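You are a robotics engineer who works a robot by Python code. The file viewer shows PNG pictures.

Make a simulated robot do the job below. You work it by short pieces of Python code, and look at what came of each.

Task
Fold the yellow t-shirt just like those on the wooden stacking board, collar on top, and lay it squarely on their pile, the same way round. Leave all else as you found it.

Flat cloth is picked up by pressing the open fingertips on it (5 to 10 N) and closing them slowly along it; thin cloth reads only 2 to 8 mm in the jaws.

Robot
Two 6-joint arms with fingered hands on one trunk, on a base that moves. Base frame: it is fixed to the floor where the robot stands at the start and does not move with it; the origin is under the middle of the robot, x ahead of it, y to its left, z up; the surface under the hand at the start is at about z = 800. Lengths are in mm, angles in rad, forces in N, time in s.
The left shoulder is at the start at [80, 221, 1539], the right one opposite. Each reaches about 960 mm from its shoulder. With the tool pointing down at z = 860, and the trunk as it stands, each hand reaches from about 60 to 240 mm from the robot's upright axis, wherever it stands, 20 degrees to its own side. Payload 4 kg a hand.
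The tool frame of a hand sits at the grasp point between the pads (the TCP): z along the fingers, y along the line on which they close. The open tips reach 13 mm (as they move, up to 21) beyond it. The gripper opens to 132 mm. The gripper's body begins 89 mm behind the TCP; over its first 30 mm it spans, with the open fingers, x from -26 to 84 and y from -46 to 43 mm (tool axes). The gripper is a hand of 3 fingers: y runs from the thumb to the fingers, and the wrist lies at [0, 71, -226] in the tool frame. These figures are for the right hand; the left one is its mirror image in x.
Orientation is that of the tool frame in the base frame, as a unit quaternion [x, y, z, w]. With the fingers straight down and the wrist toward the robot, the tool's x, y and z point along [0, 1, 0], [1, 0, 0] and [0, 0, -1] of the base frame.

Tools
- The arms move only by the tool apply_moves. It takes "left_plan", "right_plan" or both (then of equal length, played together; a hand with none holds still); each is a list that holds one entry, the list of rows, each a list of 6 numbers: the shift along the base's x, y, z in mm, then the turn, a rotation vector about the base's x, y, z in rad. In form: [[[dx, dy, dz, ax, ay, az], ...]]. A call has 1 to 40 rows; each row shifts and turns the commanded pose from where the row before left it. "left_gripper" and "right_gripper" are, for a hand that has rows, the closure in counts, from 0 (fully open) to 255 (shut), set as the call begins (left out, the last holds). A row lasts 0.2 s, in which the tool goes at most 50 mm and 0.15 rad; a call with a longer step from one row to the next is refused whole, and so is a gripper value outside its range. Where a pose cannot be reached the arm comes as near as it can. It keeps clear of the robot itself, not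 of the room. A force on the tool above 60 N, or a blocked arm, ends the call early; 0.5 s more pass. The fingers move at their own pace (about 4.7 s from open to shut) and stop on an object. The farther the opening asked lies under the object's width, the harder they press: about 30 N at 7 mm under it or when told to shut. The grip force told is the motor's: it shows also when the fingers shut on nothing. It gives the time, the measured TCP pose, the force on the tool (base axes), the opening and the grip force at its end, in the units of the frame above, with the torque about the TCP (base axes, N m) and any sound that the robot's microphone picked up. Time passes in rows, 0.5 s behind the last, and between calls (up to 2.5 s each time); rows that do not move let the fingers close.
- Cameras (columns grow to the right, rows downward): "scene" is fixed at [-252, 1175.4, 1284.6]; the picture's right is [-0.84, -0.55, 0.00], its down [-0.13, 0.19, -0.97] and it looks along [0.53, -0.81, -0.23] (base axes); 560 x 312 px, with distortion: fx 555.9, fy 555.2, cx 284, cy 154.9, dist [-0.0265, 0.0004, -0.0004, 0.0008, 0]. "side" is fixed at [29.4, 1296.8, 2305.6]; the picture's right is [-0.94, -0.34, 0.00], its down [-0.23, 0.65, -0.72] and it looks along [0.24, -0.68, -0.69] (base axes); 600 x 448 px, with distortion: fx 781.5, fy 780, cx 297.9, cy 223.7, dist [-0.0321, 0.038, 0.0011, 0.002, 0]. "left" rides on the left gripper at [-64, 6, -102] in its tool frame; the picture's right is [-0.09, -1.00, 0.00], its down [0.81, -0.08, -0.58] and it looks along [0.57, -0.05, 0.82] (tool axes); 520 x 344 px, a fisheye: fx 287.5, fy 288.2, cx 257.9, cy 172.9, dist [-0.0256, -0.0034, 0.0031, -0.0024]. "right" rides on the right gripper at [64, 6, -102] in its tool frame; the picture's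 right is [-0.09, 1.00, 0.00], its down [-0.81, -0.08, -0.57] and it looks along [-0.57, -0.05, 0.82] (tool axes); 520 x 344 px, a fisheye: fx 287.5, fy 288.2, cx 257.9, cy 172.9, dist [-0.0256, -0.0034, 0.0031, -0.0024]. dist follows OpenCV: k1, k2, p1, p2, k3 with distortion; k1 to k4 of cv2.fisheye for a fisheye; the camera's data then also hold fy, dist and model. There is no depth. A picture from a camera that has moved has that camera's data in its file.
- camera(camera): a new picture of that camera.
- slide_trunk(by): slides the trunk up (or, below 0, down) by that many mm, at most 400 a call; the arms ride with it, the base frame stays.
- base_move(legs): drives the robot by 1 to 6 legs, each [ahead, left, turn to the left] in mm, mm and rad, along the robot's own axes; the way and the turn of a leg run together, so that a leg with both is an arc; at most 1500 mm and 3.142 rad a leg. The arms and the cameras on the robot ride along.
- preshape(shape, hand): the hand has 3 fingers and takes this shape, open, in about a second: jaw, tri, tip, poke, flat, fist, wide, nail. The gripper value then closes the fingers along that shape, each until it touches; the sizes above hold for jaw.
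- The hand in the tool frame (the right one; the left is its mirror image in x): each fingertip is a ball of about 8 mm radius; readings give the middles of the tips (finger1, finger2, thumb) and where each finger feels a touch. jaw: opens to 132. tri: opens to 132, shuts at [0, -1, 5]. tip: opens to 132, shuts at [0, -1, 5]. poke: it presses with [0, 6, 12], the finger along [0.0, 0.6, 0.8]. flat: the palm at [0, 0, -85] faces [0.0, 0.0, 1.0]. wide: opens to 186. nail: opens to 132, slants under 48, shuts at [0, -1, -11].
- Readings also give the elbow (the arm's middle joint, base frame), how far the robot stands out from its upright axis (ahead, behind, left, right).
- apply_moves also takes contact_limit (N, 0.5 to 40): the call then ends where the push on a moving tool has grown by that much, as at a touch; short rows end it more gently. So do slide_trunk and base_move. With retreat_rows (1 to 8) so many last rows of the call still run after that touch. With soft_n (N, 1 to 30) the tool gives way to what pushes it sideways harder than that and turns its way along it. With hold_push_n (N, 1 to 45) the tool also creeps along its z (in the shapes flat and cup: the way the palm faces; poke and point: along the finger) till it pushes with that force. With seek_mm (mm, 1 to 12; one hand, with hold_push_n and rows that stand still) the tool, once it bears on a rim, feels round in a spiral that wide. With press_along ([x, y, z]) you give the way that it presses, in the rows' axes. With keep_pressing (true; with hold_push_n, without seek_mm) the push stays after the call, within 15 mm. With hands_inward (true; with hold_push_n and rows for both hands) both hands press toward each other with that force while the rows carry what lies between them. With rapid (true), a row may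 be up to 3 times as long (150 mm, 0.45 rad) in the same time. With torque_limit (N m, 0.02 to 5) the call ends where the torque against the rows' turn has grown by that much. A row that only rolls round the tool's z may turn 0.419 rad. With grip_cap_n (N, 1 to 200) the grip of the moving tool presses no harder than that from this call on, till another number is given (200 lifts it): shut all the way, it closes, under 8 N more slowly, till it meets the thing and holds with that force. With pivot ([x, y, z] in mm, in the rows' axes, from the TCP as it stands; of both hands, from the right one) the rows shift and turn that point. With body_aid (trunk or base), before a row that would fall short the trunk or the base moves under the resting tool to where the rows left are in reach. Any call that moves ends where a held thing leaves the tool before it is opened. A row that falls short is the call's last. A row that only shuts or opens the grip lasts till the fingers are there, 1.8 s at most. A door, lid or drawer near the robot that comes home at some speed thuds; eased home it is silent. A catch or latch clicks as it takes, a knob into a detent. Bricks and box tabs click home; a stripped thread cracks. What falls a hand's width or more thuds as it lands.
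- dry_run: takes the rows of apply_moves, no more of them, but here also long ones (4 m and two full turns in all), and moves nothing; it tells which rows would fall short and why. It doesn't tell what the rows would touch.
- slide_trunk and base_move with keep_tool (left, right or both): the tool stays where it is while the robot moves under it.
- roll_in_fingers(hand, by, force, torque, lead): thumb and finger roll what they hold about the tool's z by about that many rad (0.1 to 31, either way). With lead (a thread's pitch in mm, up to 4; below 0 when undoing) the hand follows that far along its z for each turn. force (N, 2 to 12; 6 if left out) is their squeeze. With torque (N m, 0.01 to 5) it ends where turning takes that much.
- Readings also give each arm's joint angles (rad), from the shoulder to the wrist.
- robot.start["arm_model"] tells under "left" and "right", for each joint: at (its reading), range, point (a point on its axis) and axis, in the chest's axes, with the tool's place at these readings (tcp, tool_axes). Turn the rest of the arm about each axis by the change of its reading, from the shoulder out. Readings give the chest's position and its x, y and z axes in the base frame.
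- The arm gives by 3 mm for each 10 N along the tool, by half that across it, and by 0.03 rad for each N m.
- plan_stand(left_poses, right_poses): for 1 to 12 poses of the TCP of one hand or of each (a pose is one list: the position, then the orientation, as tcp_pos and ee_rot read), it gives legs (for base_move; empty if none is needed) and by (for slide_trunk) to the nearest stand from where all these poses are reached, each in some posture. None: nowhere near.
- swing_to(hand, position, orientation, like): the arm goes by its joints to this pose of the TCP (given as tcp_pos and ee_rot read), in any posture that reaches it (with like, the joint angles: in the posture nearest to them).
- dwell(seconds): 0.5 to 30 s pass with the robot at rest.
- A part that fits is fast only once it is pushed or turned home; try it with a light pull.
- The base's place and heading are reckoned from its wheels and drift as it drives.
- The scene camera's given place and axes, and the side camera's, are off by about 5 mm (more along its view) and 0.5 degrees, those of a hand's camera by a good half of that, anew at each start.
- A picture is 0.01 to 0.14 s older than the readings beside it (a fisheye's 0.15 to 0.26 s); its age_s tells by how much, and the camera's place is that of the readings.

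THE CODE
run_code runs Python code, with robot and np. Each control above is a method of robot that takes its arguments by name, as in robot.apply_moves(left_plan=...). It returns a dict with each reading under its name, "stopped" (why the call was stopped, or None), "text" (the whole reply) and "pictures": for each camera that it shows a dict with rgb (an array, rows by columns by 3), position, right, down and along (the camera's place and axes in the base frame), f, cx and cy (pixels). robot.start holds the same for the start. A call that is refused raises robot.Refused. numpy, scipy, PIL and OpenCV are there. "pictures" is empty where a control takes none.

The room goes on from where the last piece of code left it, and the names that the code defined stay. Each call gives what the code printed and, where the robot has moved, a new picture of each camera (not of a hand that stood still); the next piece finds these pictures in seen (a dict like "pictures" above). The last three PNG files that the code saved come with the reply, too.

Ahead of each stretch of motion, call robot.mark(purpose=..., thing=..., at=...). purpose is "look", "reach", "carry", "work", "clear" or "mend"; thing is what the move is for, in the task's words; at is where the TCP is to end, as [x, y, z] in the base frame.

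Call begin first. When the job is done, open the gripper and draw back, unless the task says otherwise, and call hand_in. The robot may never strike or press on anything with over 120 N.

Request:
begin()

```text
The code runs in /workdir/runs/start0.
clock: 0.0
left_tcp_pos: [596.8, 195.2, 897.8]
left_ee_rot: [0.707, 0.707, -0.001, -0.001]
left_force: [0.0, 0.0, 0.0]
left_ft_torque: [0.0, 0.0, 0.0]
left_grip_width: 132.0
left_gripper_force: 0.2
left_shape: jaw
left_fingertips: [[-12.3, 74.1, 4.2], [12.7, 73.8, 4.7], [0.1, -74.7, 3.8]]
left_joint angles: [-0.044, 0.744, 0.0, 0.443, 0.03, -1.881, 0.042]
left_elbow: [361.0, 209.0, 1289.0]
right_tcp_pos: [546.8, -373.4, 898.4]
right_ee_rot: [0.707, 0.707, 0.0, 0.0]
right_force: [0.0, 0.0, 0.0]
right_ft_torque: [0.0, 0.0, 0.0]
right_grip_width: 132.0
right_gripper_force: 0.1
right_shape: jaw
right_fingertips: [[12.2, 74.2, 5.3], [-11.7, 73.9, 5.1], [0.1, -75.3, 4.4]]
right_joint angles: [0.278, 0.559, 0.0, 0.782, -0.195, -2.009, -0.298]
right_elbow: [302.0, -284.1, 1241.0]
trunk travel left (down, up): [-792.0, 48.0]
robot x, y, heading: [-0.9, -0.7, 0.001]
stands out: [720.0, 290.0, 300.0, 420.0]
chest position: [5.3, -0.7, 1539.3]
chest axes: [[1.0, 0.0, -0.0034], [0.0, 1.0, 0.0005], [0.0034, -0.0005, 1.0]]
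at 0 s; pictures: scene, right, left, side
```

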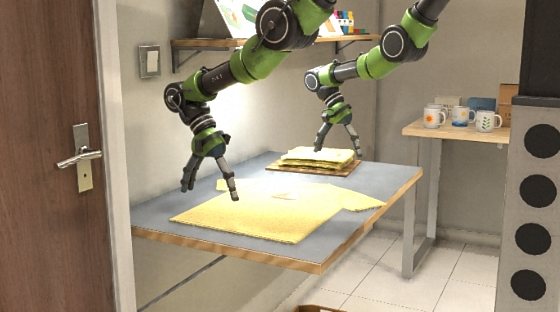

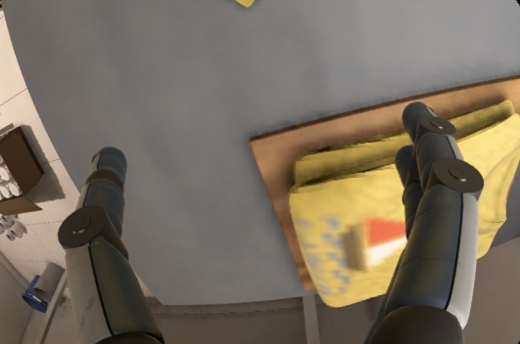

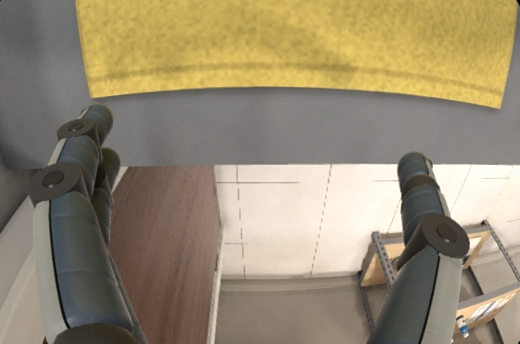

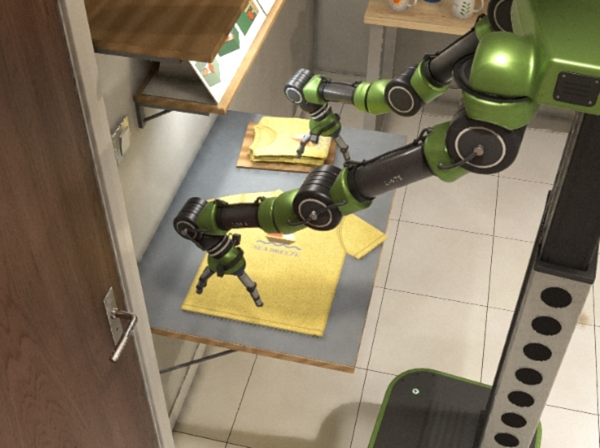

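```python
import cv2, json
from PIL import Image
st=robot.start
print(st.keys())
for k,v in st['pictures'].items():
    print(k,{a:(b if a!='rgb' else b.shape) for a,b in v.items()})
print(st['arm_model'])
def save(name,img,scale=1,crop=None):
    if crop is not None:
        img=img[crop[1]:crop[3],crop[0]:crop[2]]
    if scale!=1:
        img=cv2.resize(img,None,fx=scale,fy=scale,interpolation=cv2.INTER_CUBIC)
    Image.fromarray(img).save(name)
P0=st['pictures']
save('a.png',P0['side']['rgb'],4,(120,90,420,390))
save('b.png',P0['scene']['rgb'],4,(120,120,440,290))
save('c.png',P0['right']['rgb'],2.5)
```

```text
dict_keys(['stopped', 'text', 'clock', 'left_tcp_pos', 'left_ee_rot', 'left_force', 'left_ft_torque', 'left_grip_width', 'left_gripper_force', 'left_shape', 'left_fingertips', 'left_joint angles', 'left_elbow', 'right_tcp_pos', 'right_ee_rot', 'right_force', 'right_ft_torque', 'right_grip_width', 'right_gripper_force', 'right_shape', 'right_fingertips', 'right_joint angles', 'right_elbow', 'trunk travel left (down, up)', 'robot x, y, heading', 'stands out', 'chest position', 'chest axes', 'pictures', 'arm_model'])
scene {'position': array([-252. , 1175.4, 1284.6]), 'right': array([-0.8369, -0.5473,  0.    ]), 'down': array([-0.1274,  0.1947, -0.9725]), 'along': array([ 0.5323, -0.8139, -0.2327]), 'f': 555.9, 'cx': 284.0, 'cy': 154.9, 'fy': 555.2, 'dist': array([-0.0265,  0.0004, -0.0004,  0.0008,  0.    ]), 'model': 'radial', 'age_s': 0.111, 'rgb': (312, 560, 3)}
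right {'position': array([ 552.7, -309.3, 1000.3]), 'right': array([ 9.957e-01, -9.260e-02,  1.000e-04]), 'down': array([-0.0758, -0.8152,  0.5742]), 'along': array([-0.053 , -0.5718, -0.8186]), 'f': 287.5, 'cx': 257.9, 'cy': 172.9, 'fy': 288.2, 'dist': array([-0.0256, -0.0034,  0.0031, -0.0024]), 'model': 'fisheye', 'age_s': 0.162, 'rgb': (344, 520, 3)}
left {'position': array([ 602.6,  131.4, 1000.6]), 'right': array([-9.957e-01, -9.300e-02,  5.000e-04]), 'down': array([-0.0757,  0.8137,  0.5763]), 'along': array([-0.054 ,  0.5738, -0.8172]), 'f': 287.5, 'cx': 257.9, 'cy': 172.9, 'fy': 288.2, 'dist': array([-0.0256, -0.0034,  0.0031, -0.0024]), 'model': 'fisheye', 'age_s': 0.238, 'rgb': (344, 520, 3)}
side {'position': array([  29.4, 1296.8, 2305.6]), 'right': array([-0.9418, -0.3361,  0.    ]), 'down': array([-0.2319,  0.6497, -0.7239]), 'along': array([ 0.2433, -0.6818, -0.6899]), 'f': 781.5, 'cx': 297.9, 'cy': 223.7, 'fy': 780.0, 'dist': array([-0.0321,  0.038 ,  0.0011,  0.002 ,  0.    ]), 'model': 'radial', 'age_s': 0.063, 'rgb': (448, 600, 3)}
{'left': {'at': [-0.04328, 0.74334, 0.0, 0.44314, 0.0288, -1.88216, 0.04224], 'range': [[-1.8675, 1.8675], [-1.15192, 2.16421], [0.0, 0.0], [0.03491, 2.56563], [-2.86234, 2.86234], [-2.00713, 2.00713], [-3.00197, 3.00197]], 'point': [[74.4, 221.6, 103.9], [74.7, 221.6, 0.3], [151.1, 218.2, -82.3], [357.0, 209.3, -249.1], [444.4, 205.5, -325.0], [660.1, 196.1, -411.5], [615.4, 196.1, -465.4]], 'axis': [[-0.0034, 0.0005, 1.0], [-0.0432, -0.9991, 0.0003], [0.0, 0.0, 0.0], [-0.0432, -0.9991, 0.0003], [-0.9275, 0.0402, 0.3717], [-0.0325, -0.9991, 0.0271], [0.6387, 0.0001, 0.7694]], 'slides': [False, False, False, False, False, False, False], 'tcp': [590.6, 196.1, -637.5], 'tool_axes': [[0.0, 1.0, -0.0001], [1.0, 0.0, 0.0053], [0.0053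, -0.0001, -1.0]]}, 'right': {'at': [0.27768, 0.55816, 0.0, 0.78208, -0.1953, -2.00922, -0.29932], 'range': [[-1.8675, 1.8675], [-1.15192, 2.16421], [0.0, 0.0], [0.03491, 2.56563], [-2.86234, 2.86234], [-2.00713, 2.00713], [-3.00197, 3.00197]], 'point': [[74.4, -220.0, 104.1], [74.7, -220.1, 0.5], [132.4, -236.5, -94.7], [297.7, -283.5, -296.7], [392.0, -310.3, -358.3], [609.9, -372.4, -410.7], [565.3, -372.5, -464.6]], 'axis': [[0.0034, -0.0005, -1.0], [-0.2741, -0.9617, -0.0005], [0.0, 0.0, 0.0], [-0.2741, -0.9617, -0.0005], [0.937, -0.267, -0.2252], [-0.2269, -0.9555, 0.1886], [-0.6382, -0.0004, -0.7699]], 'slides': [False, False, False, False, False, False, False], 'tcp': [540.6, -372.5, -636.7], 'tool_axes': [[-0.0001, 1.0, -0.0004], [1.0, 0.0001, 0.006], [0.006, -0.0004, -1.0]]}}
at 0 s; pictures: a.png, b.png, c.png
```

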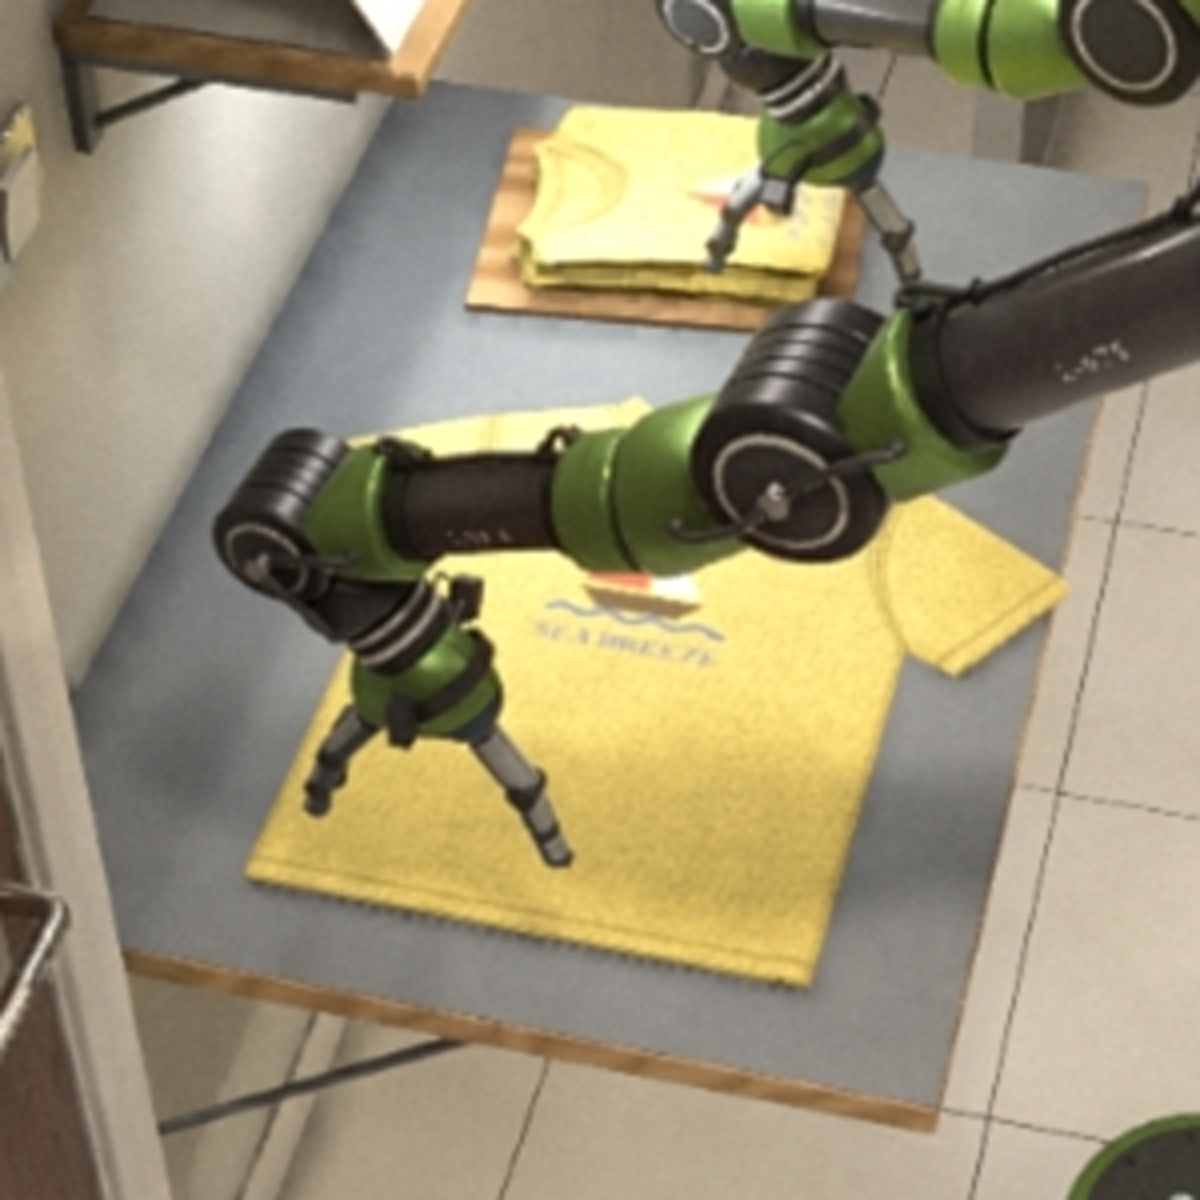

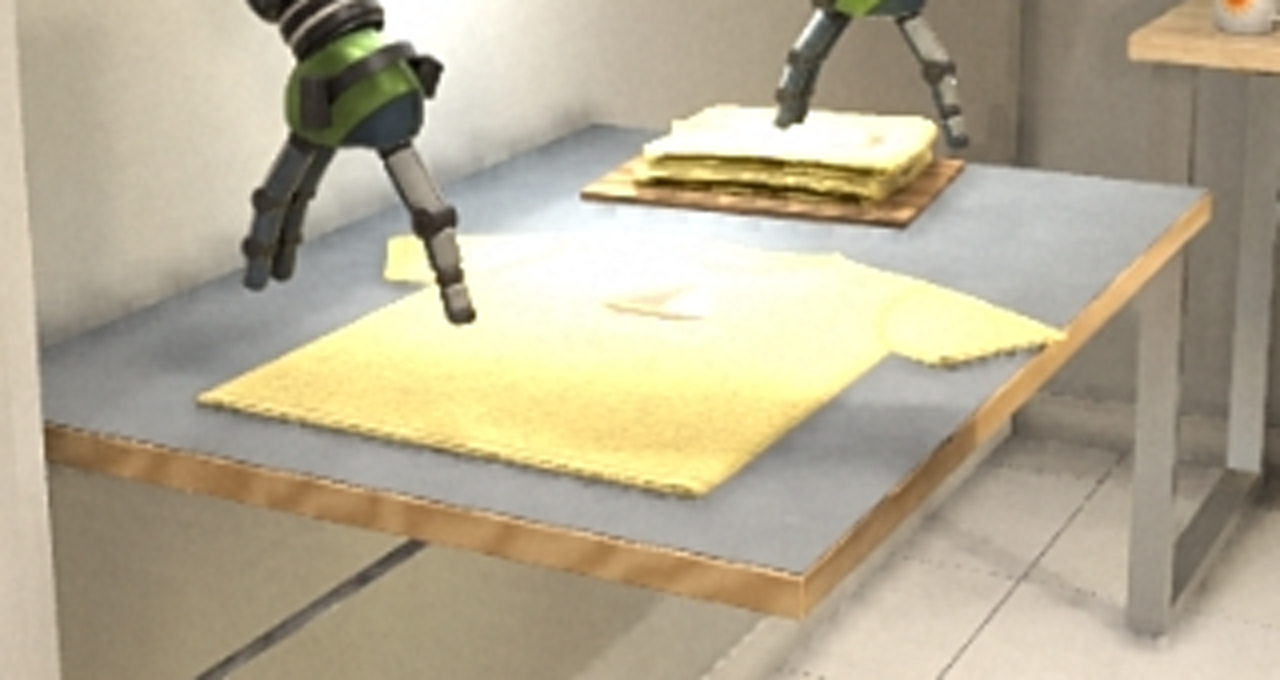

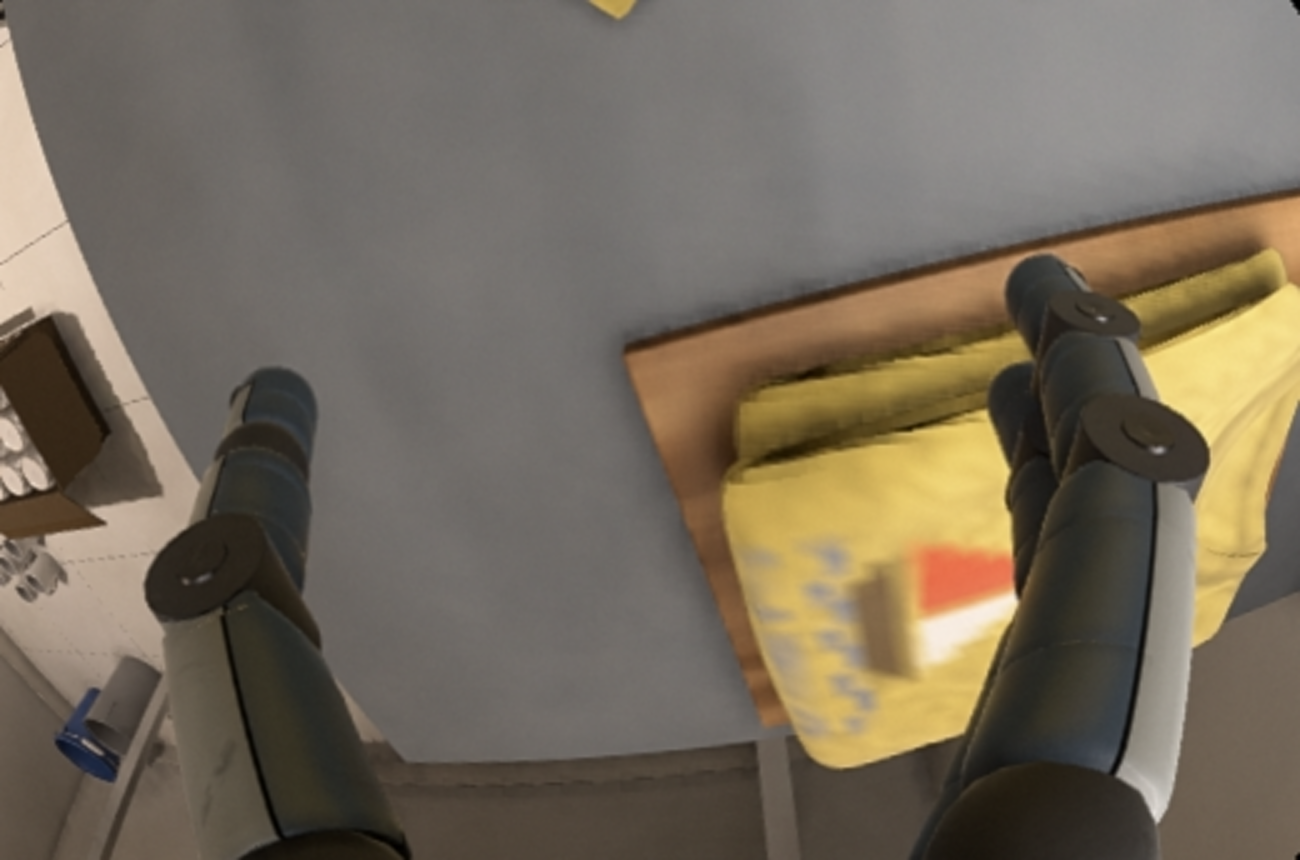

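```python
def proj(c,Pw):
    Pw=np.asarray(Pw,float); sh=Pw.shape[:-1]
    d=Pw.reshape(-1,3)-np.array(c['position'])
    X=d@np.array(c['right']);Y=d@np.array(c['down']);Z=d@np.array(c['along'])
    k=c['dist']
    if c['model']=='fisheye':
        r=np.hypot(X,Y); th=np.arctan2(r,Z)
        td=th*(1+k[0]*th**2+k[1]*th**4+k[2]*th**6+k[3]*th**8)
        s=td/np.maximum(r,1e-9)
        u=c['f']*X*s+c['cx']; v=c['fy']*Y*s+c['cy']
        bad=th>1.35
    else:
        x=X/Z;y=Y/Z;r2=x*x+y*y
        g=1+k[0]*r2+k[1]*r2**2+k[4]*r2**3
        xd=x*g+2*k[2]*x*y+k[3]*(r2+2*x*x); yd=y*g+k[2]*(r2+2*y*y)+2*k[3]*x*y
        u=c['f']*xd+c['cx']; v=c['fy']*yd+c['cy']
        bad=(Z<=0)|(r2>1)
    u[bad]=-1e4;v[bad]=-1e4
    return np.stack([u,v],-1).reshape(sh+(2,))
def ray(c,u,v):
    K=np.array([[c['f'],0,c['cx']],[0,c['fy'],c['cy']],[0,0,1.]])
    p=np.array([[[u,v]]],float)
    if c['model']=='fisheye':
        q=cv2.fisheye.undistortPoints(p,K,np.array(c['dist'],float))[0,0]
    else:
        q=cv2.undistortPoints(p,K,np.array(c['dist'],float))[0,0]
    d=q[0]*np.array(c['right'])+q[1]*np.array(c['down'])+np.array(c['along'])
    return d/np.linalg.norm(d)
def hit(c,u,v,z=800):
    d=ray(c,u,v);o=np.array(c['position'])
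    return o+d*(z-o[2])/d[2]
def tri(obs):
    A=np.zeros((3,3));b=np.zeros(3)
    for c,u,v in obs:
        d=ray(c,u,v);M=np.eye(3)-np.outer(d,d);A+=M;b+=M@np.array(c['position'])
    p=np.linalg.solve(A,b)
    return p,[np.round(proj(c,p)-[u,v],1) for c,u,v in obs]
def ortho(c,z=800,xr=(200,950),yr=(-700,400),s=1.2,grid=50,name=None):
    # picture: up = +x, left = +y
    H=int((xr[1]-xr[0])*s);W=int((yr[1]-yr[0])*s)
    xs=xr[1]-np.arange(H)/s; ys=yr[1]-np.arange(W)/s
    G=np.stack([np.repeat(xs[:,None],W,1),np.repeat(ys[None],H,0),np.full((H,W),z)],-1)
    uv=proj(c,G).astype(np.float32)
    im=cv2.remap(c['rgb'],uv[...,0],uv[...,1],cv2.INTER_CUBIC)
    if grid:
        ov=im.copy()
        for x in range(int(np.ceil(xr[0]/grid))*grid,xr[1]+1,grid):
            r=int(round((xr[1]-x)*s)); cv2.line(ov,(0,r),(W,r),(0,0,255),1)
        for y in range(int(np.ceil(yr[0]/grid))*grid,yr[1]+1,grid):
            q=int(round((yr[1]-y)*s)); cv2.line(ov,(q,0),(q,H),(0,0,255),1)
        im=cv2.addWeighted(im,0.75,ov,0.25,0)
        for x in range(int(np.ceil(xr[0]/grid))*grid,xr[1]+1,grid):
            r=int(round((xr[1]-x)*s)); cv2.putText(im,str(x),(2,r-2),0,0.4,(255,0,0),1)
        for y in range(int(np.ceil(yr[0]/grid))*grid,yr[1]+1,grid):
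            q=int(round((yr[1]-y)*s)); cv2.putText(im,str(y),(q+2,12),0,0.4,(255,0,0),1)
    if name: Image.fromarray(im).save(name)
    return im
ortho(P0['side'],name='a.png');ortho(P0['scene'],name='b.png')
a=ortho(P0['left']);b=ortho(P0['right'])
a[:,600:]=b[:,600:]
Image.fromarray(a).save('c.png')
```

```text
at 0 s; pictures: a.png, b.png, c.png
```

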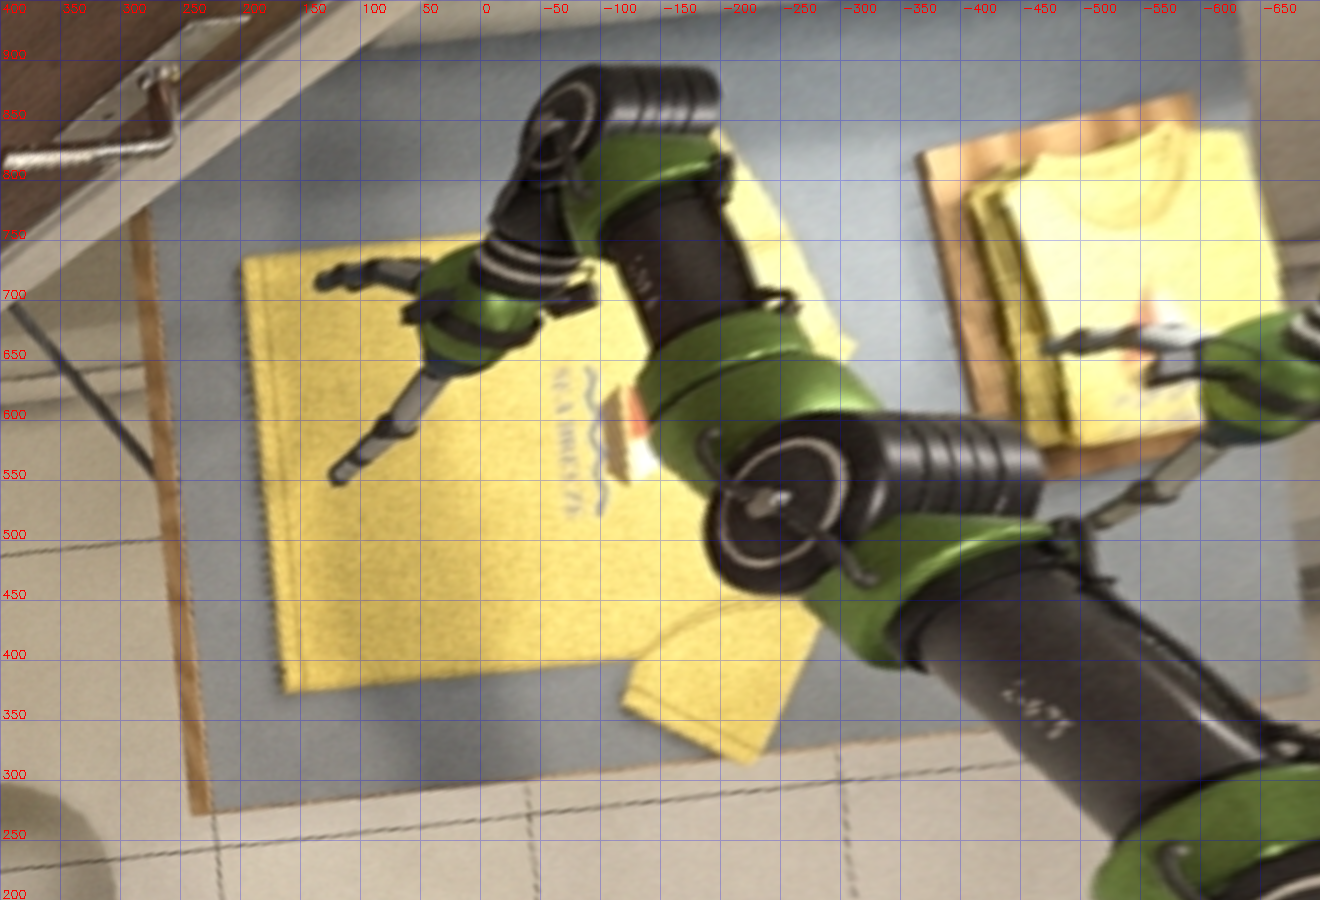

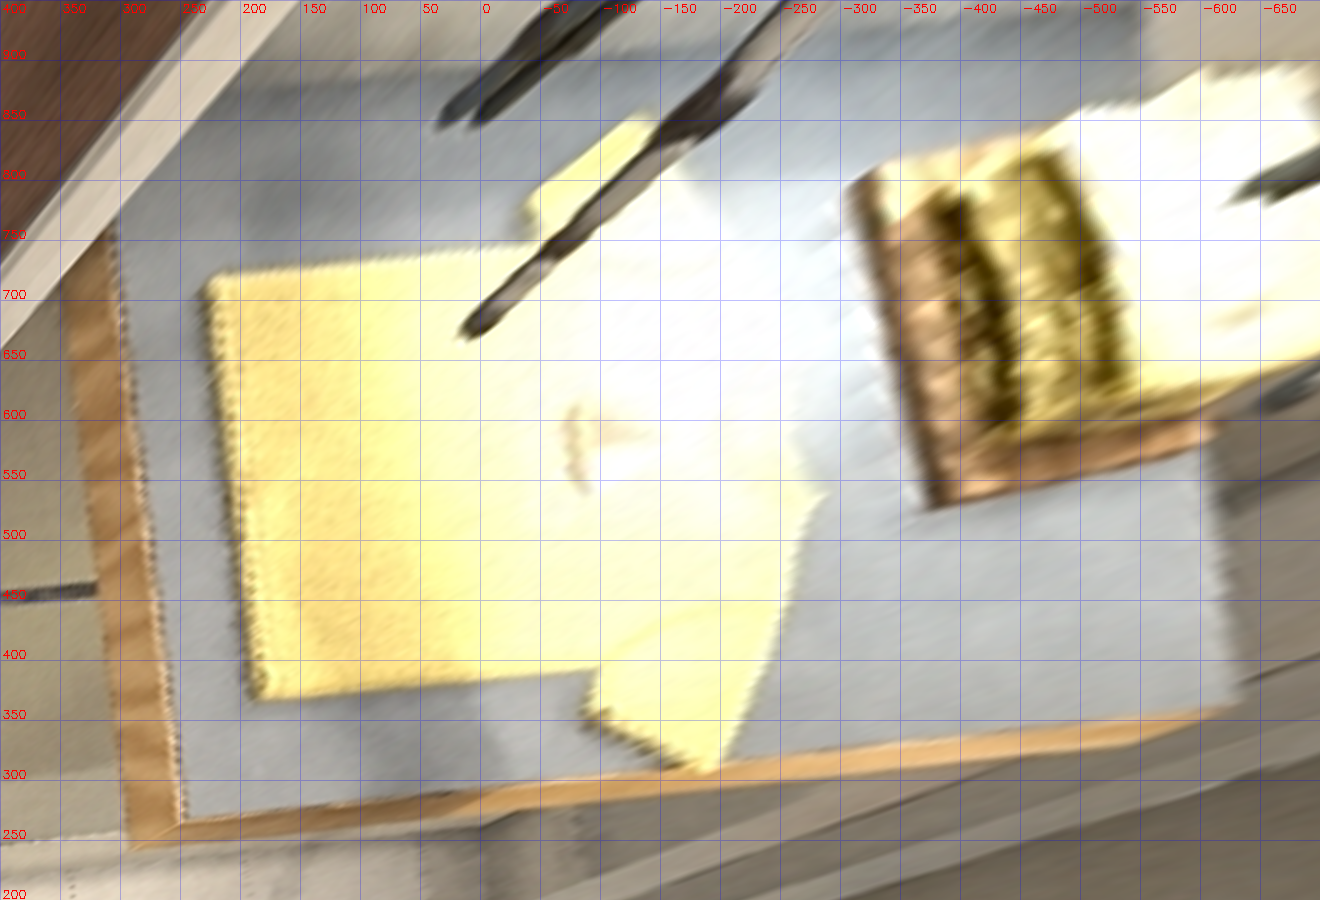

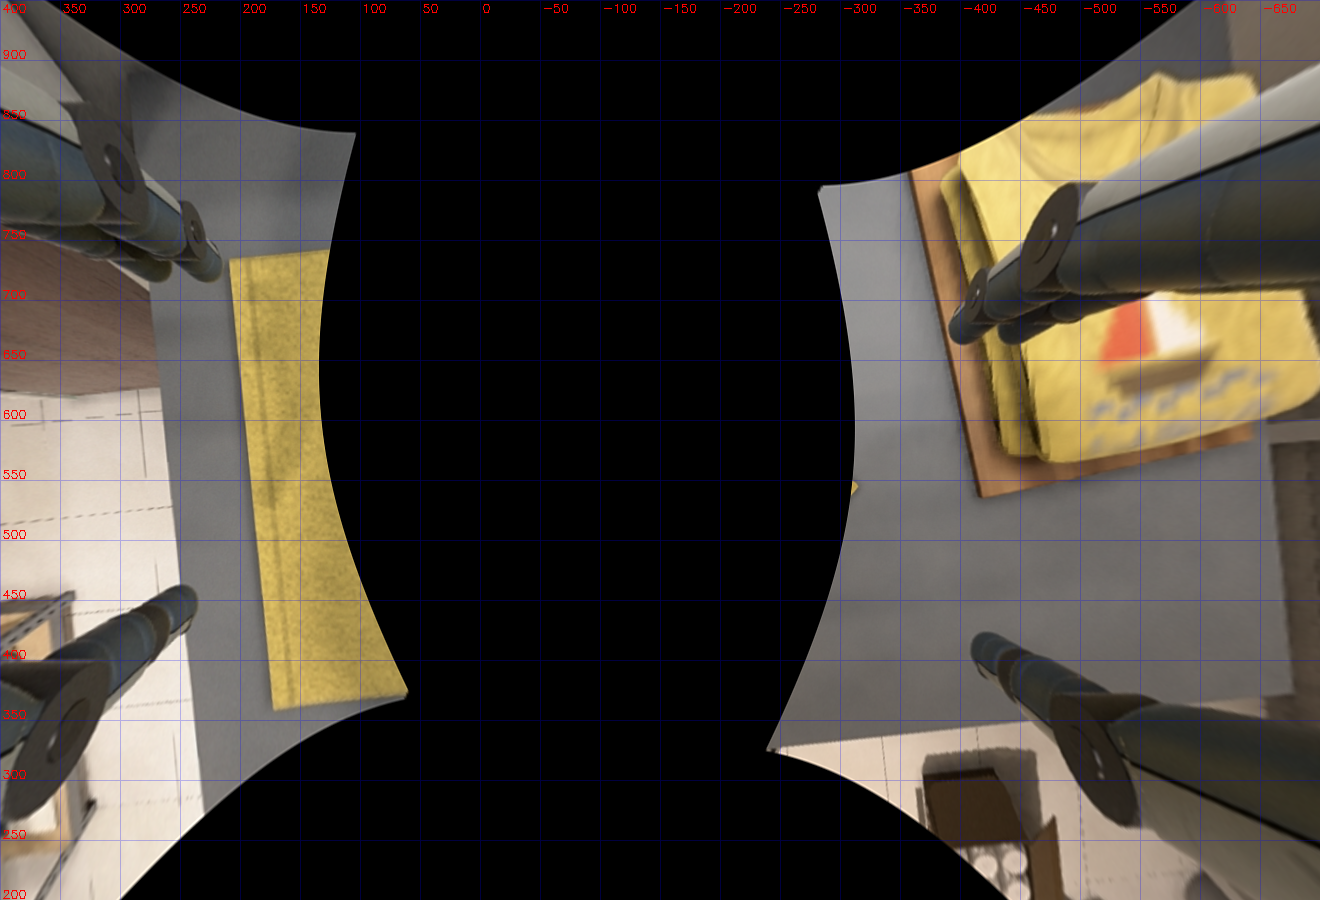

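```python
def avgcam(name,n=6):
    acc=None
    for i in range(n):
        r=robot.camera(camera=name)
        c=r['pictures'][name]
        acc=c['rgb'].astype(float) if acc is None else acc+c['rgb']
    c=dict(c); c['rgb']=np.clip(acc/n+0.5,0,255).astype(np.uint8)
    return c
A0={k:avgcam(k) for k in ['side','scene','left','right']}
save('a.png',A0['side']['rgb'],10,(225,105,350,185))
save('b.png',A0['scene']['rgb'],12,(258,135,368,185))
save('c.png',A0['right']['rgb'],4,(240,60,520,320))
```

```text
at 0 s; pictures: a.png, b.png, c.png
```

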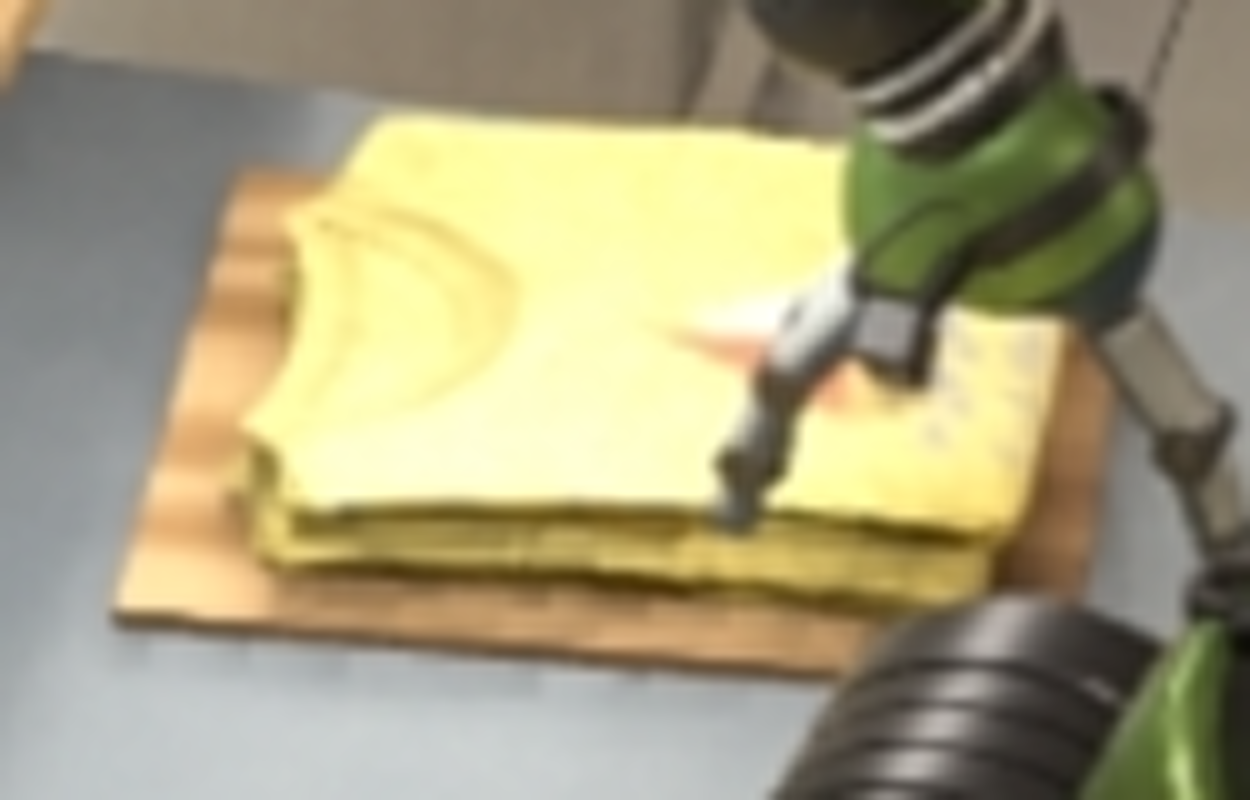

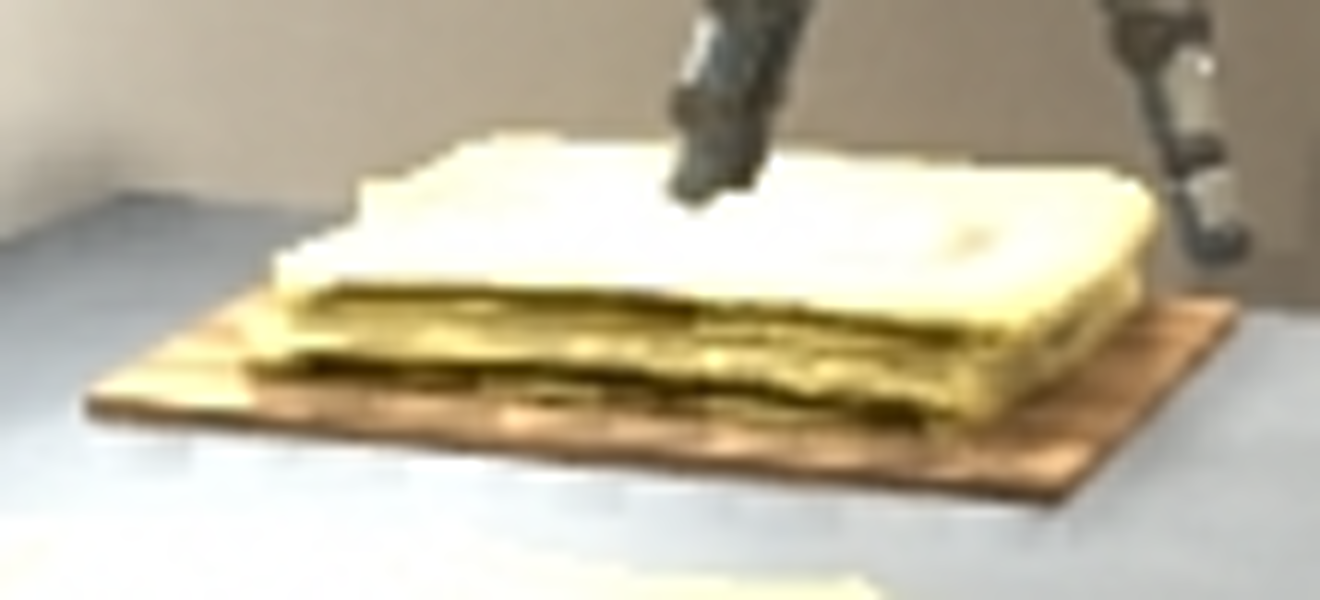

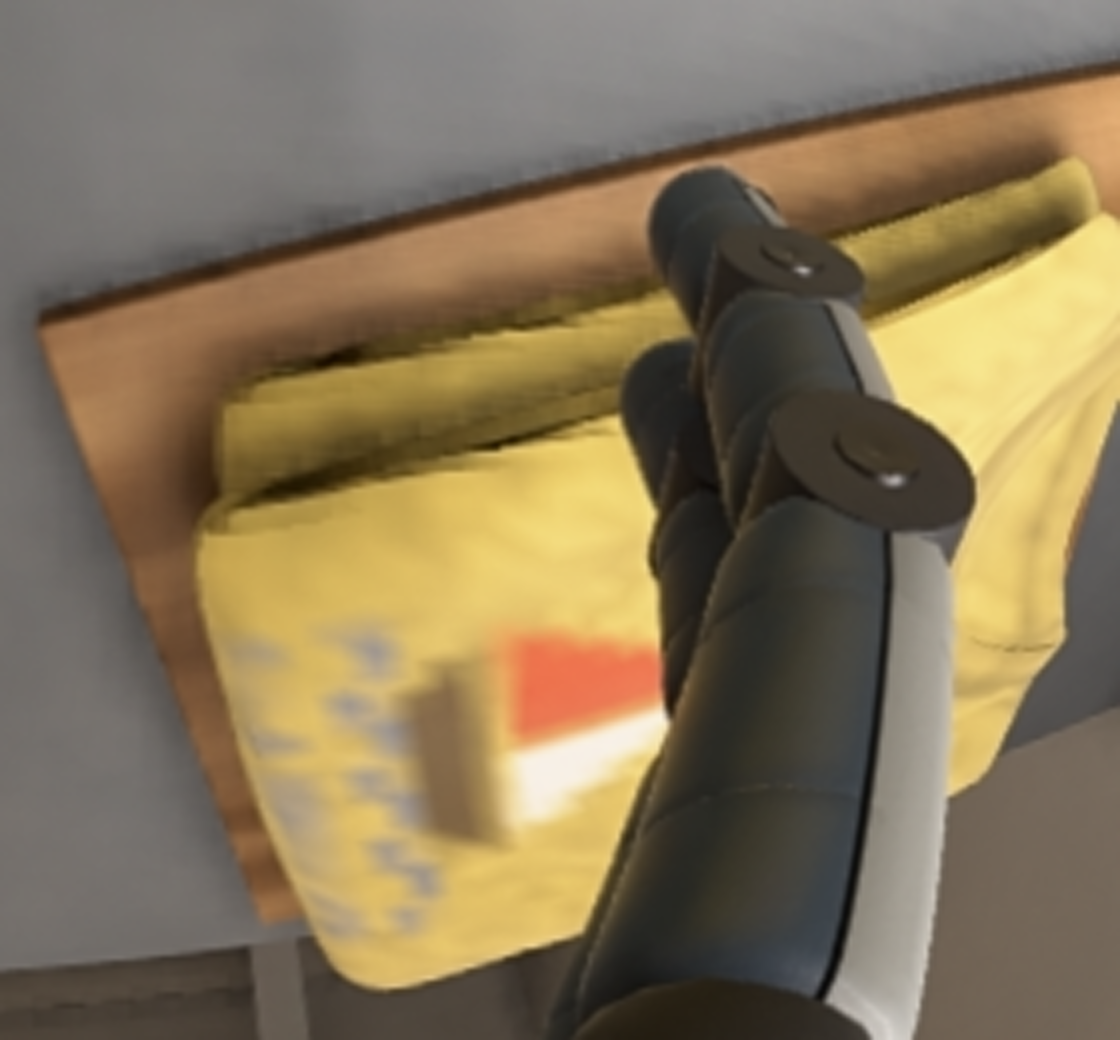

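```python
im=A0['scene']['rgb'][170:250,160:400].astype(float)
b=im[...,2]
g=np.clip((b-150)/105,0,1)**2*255
save('a.png',np.repeat(g[...,None],3,2).astype(np.uint8),6)
save('b.png',A0['scene']['rgb'],2.5)
save('c.png',A0['side']['rgb'],2.4)
```

```text
at 0 s; pictures: a.png, b.png, c.png
```

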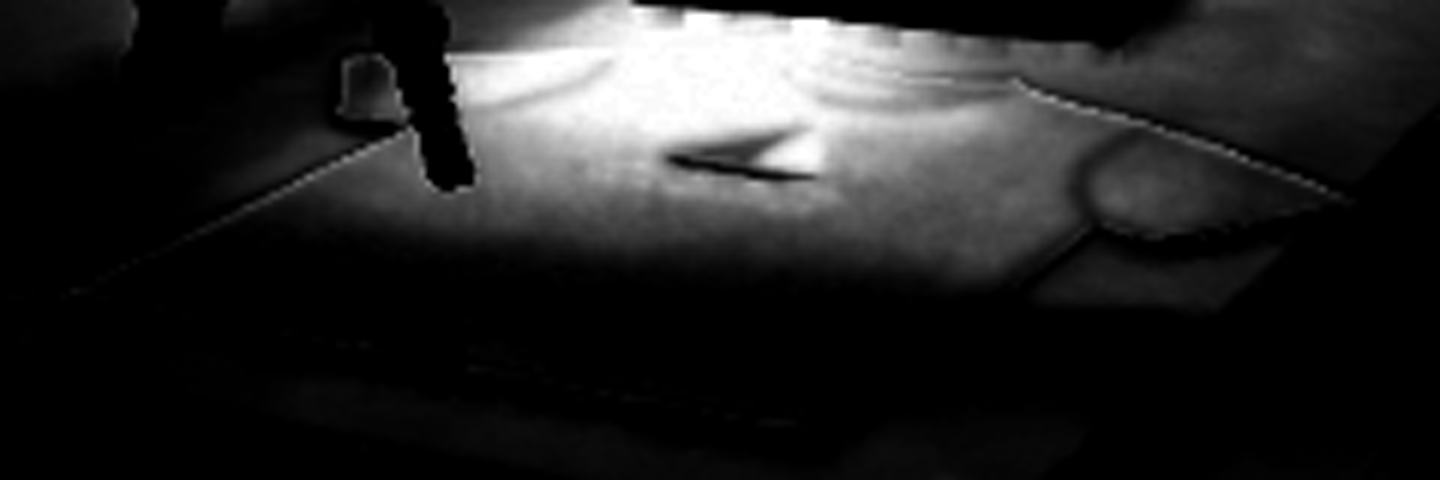

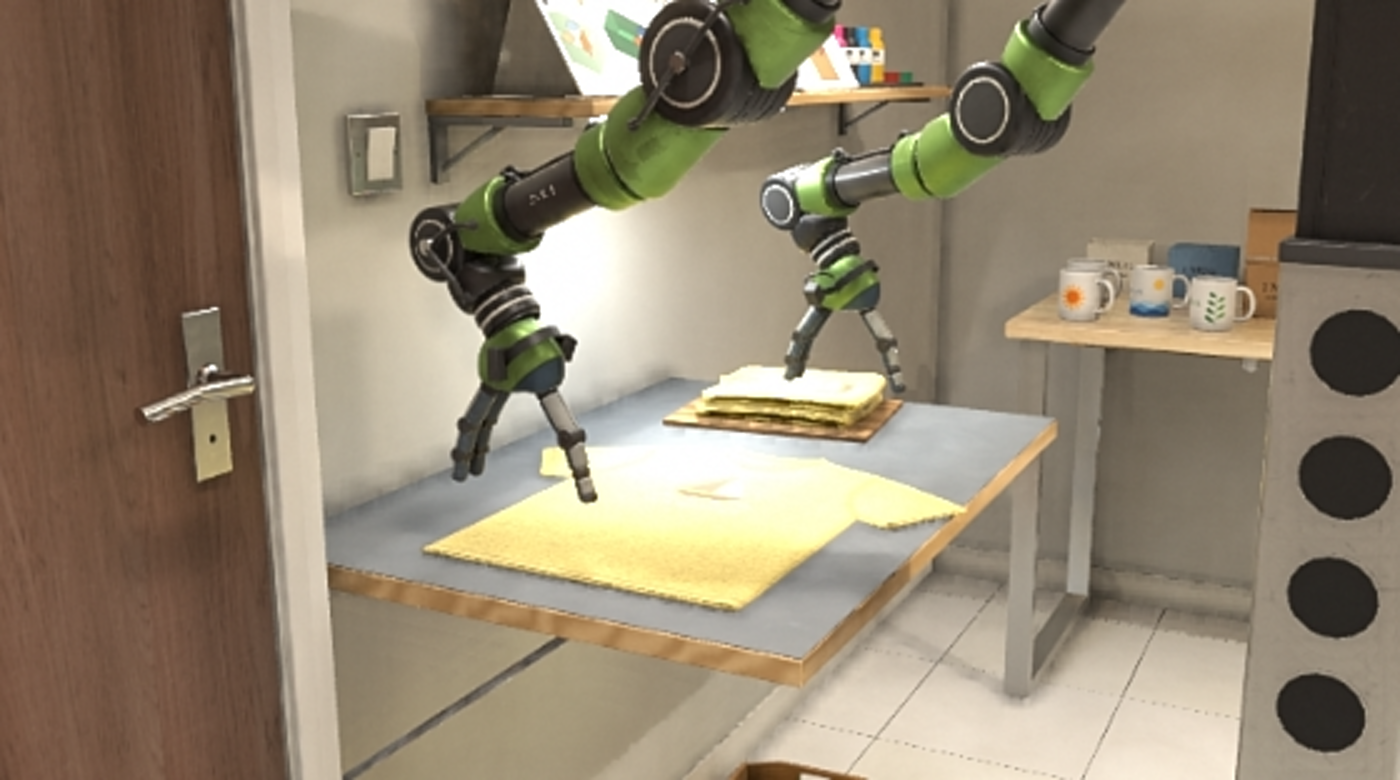

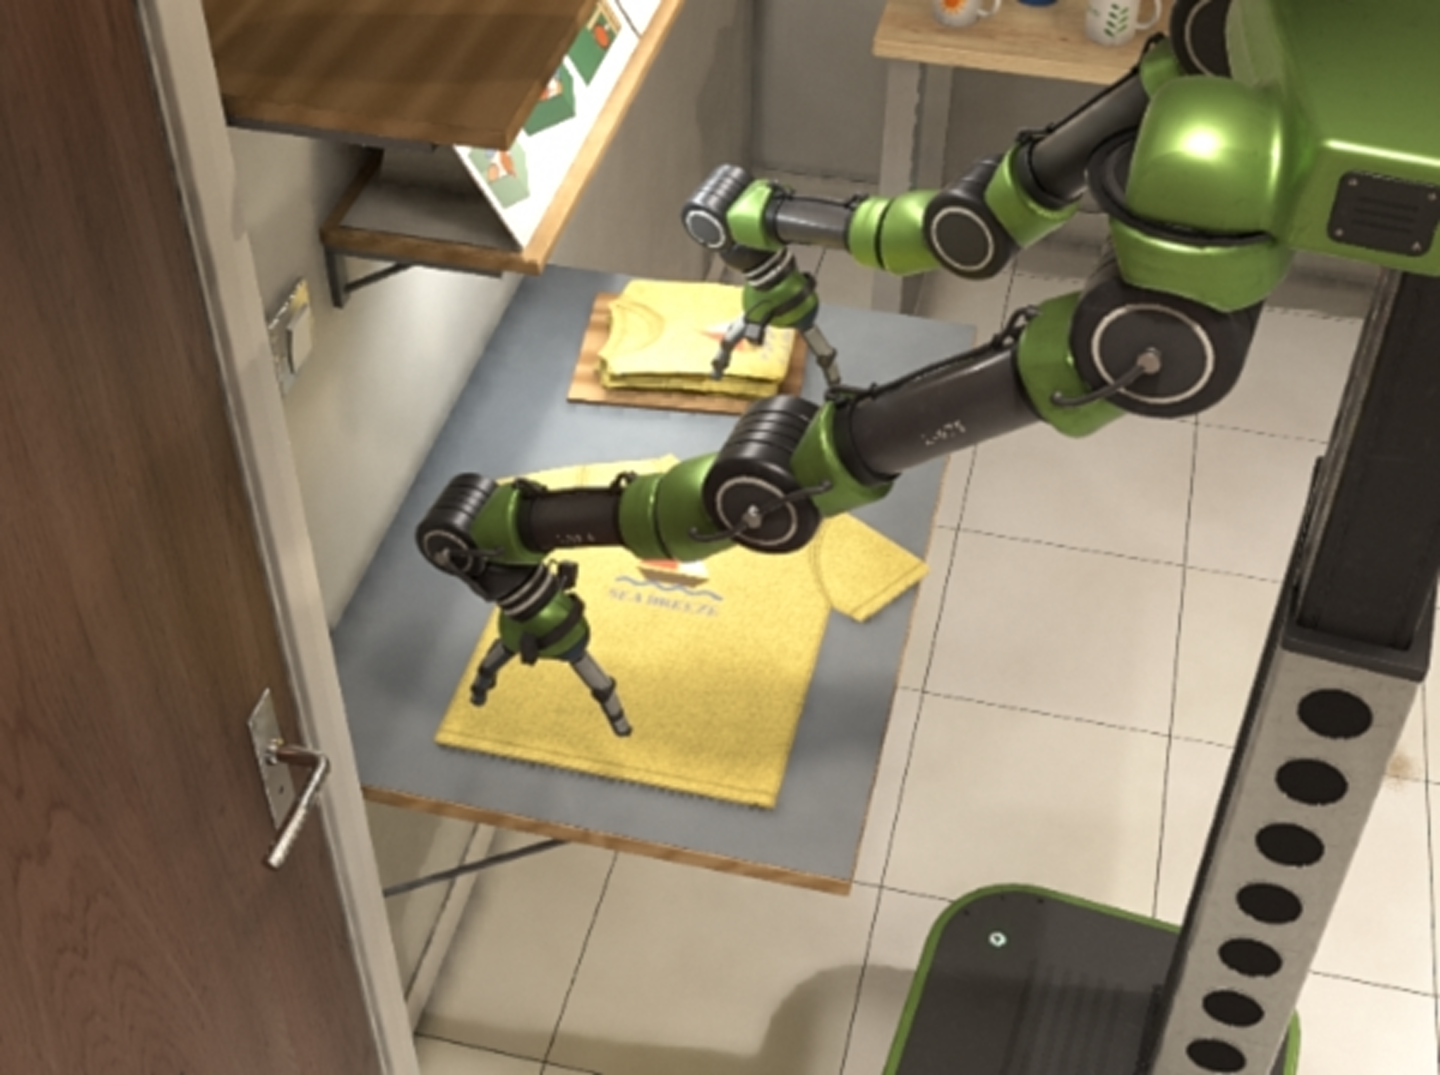

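```python
from scipy.optimize import least_squares
from scipy.spatial.transform import Rotation as Rot
obs={
'T1':{'side':(354.1,367.6),'scene':(320.4,262.9)},
'T2':{'side':(406.4,135.9),'scene':(422.1,167.1),'right':(161.7,304.5)},
'H1':{'side':(322.1,336.1),'scene':(296.1,242.6),'left':(501,108)},
'H2':{'side':(181.1,308.6),'scene':(168.9,219.6),'left':(91,97)},
'S1':{'side':(386.6,237.1),'scene':(386.1,203.6)},
'S2':{'side':(358.4,258.6),'scene':(352.6,210.6)},
'B1':{'right':(249.7,140.1),'scene':(346.0,175.4)},
'B2':{'side':(235.7,165.6),'scene':(264.6,167.9)},
'B3':{'scene':(360.7,159.8),'right':(305.1,290.1)},
'N1':{'right':(247.7,7.3),'scene':(329.1,182.9)},
'SH1':{'side':(225.3,108.8),'scene':(236.5,40.0)},
'SH0':{'side':(134.5,95.0),'scene':(170.5,40.0)},
'PC1':{'side':(253.8,126.3),'scene':(287.6,150.0),'right':(506,219)},
'PC2':{'side':(248.8,147.3),'scene':(280.3,156.4)},
}
known={'Lthumb':([596.8-74.7,195.2,897.8-3.8],{'side':(258.9,303.0),'scene':(234.5,197.2),'left':(415,168)}),
'Rthumb':([546.8-75.3,-373.4,898.4-4.4],{'scene':(358.7,154.8),'right':(109,163)})}
names=list(obs); cams=['side','scene','left','right']
def adj(c,p):
    c=dict(c);R=Rot.from_rotvec(p[3:6]).as_matrix()
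    c['position']=np.array(c['position'])+p[:3]
    for k in('right','down','along'): c[k]=R@np.array(c[k])
    return c
X0=np.array([tri([(A0[k],*uv) for k,uv in obs[n].items()])[0] for n in names])
print(dict(zip(names,X0.round().tolist())))
def res(x):
    cp=x[:24].reshape(4,6);X=x[24:-1].reshape(-1,3);zt=x[-1]
    C={k:adj(A0[k],cp[i]) for i,k in enumerate(cams)}
    r=[]
    for i,k in enumerate(cams):
        s=1 if i<2 else 0.55
        r+=list(cp[i,:3]/(5*s))+list(cp[i,3:]/(0.008*s))
    for j,n in enumerate(names):
        for k,uv in obs[n].items(): r+=list((proj(C[k],X[j])-uv)/(0.7 if n[:2] not in('SH','PC') else 2))
        if n[0]=='T': r.append((X[j,2]-zt)/0.5)
        if n in('H1','H2','S1','S2','N1'): r.append((X[j,2]-zt-3)/1)
    for n,(p,o) in known.items():
        for k,uv in o.items(): r+=list((proj(C[k],np.array(p))-uv)/1.5)
    r.append((zt-800)/5)
    return np.array(r)
sol=least_squares(res,np.r_[np.zeros(24),X0.ravel(),800],loss='soft_l1',x_scale='jac')
CP=dict(zip(cams,sol.x[:24].reshape(4,6)))
for k in cams: print(k,CP[k].round(4))
for n,p in zip(names,sol.x[24:-1].reshape(-1,3)): print(n,p.round(1))
print('zt',sol.x[-1],'cost',sol.cost, np.abs(sol.fun).max())
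C0={k:adj(A0[k],CP[k]) for k in cams}
ortho(C0['side'],z=803,name='a.png');ortho(C0['scene'],z=803,name='b.png')
a=ortho(C0['side'],z=845,xr=(500,900),yr=(-700,-300),s=1.8,grid=50);b=ortho(C0['right'],z=845,xr=(500,900),yr=(-700,-300),s=1.8)
Image.fromarray(np.hstack([a,b])).save('c.png')
```

```text
{'T1': [276.0, 221.0, 791.0], 'T2': [373.0, -683.0, 794.0], 'H1': [369.0, 171.0, 804.0], 'H2': [733.0, 206.0, 797.0], 'S1': [319.0, -231.0, 788.0], 'S2': [369.0, -124.0, 789.0], 'B1': [540.0, -417.0, 794.0], 'B2': [836.0, -376.0, 787.0], 'B3': [588.0, -632.0, 799.0], 'N1': [548.0, -314.0, 791.0], 'SH1': [702.0, -60.0, 1240.0], 'SH0': [932.0, -42.0, 1237.0], 'PC1': [838.0, -528.0, 826.0], 'PC2': [815.0, -440.0, 817.0]}
side [4.5050e-01 1.2918e+00 1.8650e-01 1.0000e-03 8.0000e-04 6.0000e-04]
scene [-0.4177  2.9557 -2.1356 -0.0059 -0.0092 -0.0056]
left [ 1.9457e+00  1.2171e+00 -3.3438e+00 -5.0000e-04  1.0000e-04  4.0000e-04]
right [-3.0090e-01 -7.0700e-01  2.5136e+00 -1.0000e-04  4.0000e-04  3.0000e-04]
T1 [271.8 230.6 802.6]
T2 [ 371.5 -678.8  802.5]
H1 [369.7 170.6 806. ]
H2 [729.7 206.6 805.4]
S1 [ 311.6 -212.7  805.5]
S2 [ 362.  -107.9  805.6]
B1 [ 536.3 -414.6  808.4]
B2 [ 818.2 -352.1  809.7]
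B3 [ 582.4 -625.6  813.1]
N1 [ 545.1 -315.6  805.5]
SH1 [ 689.6  -45.7 1252. ]
SH0 [ 915.8  -26.2 1251.1]
PC1 [ 824.9 -515.1  841.1]
PC2 [ 797.6 -414.6  839.9]
zt 802.572811190333 cost 5.074724719891974 1.2159251702218106
at 0 s; pictures: a.png, b.png, c.png
```

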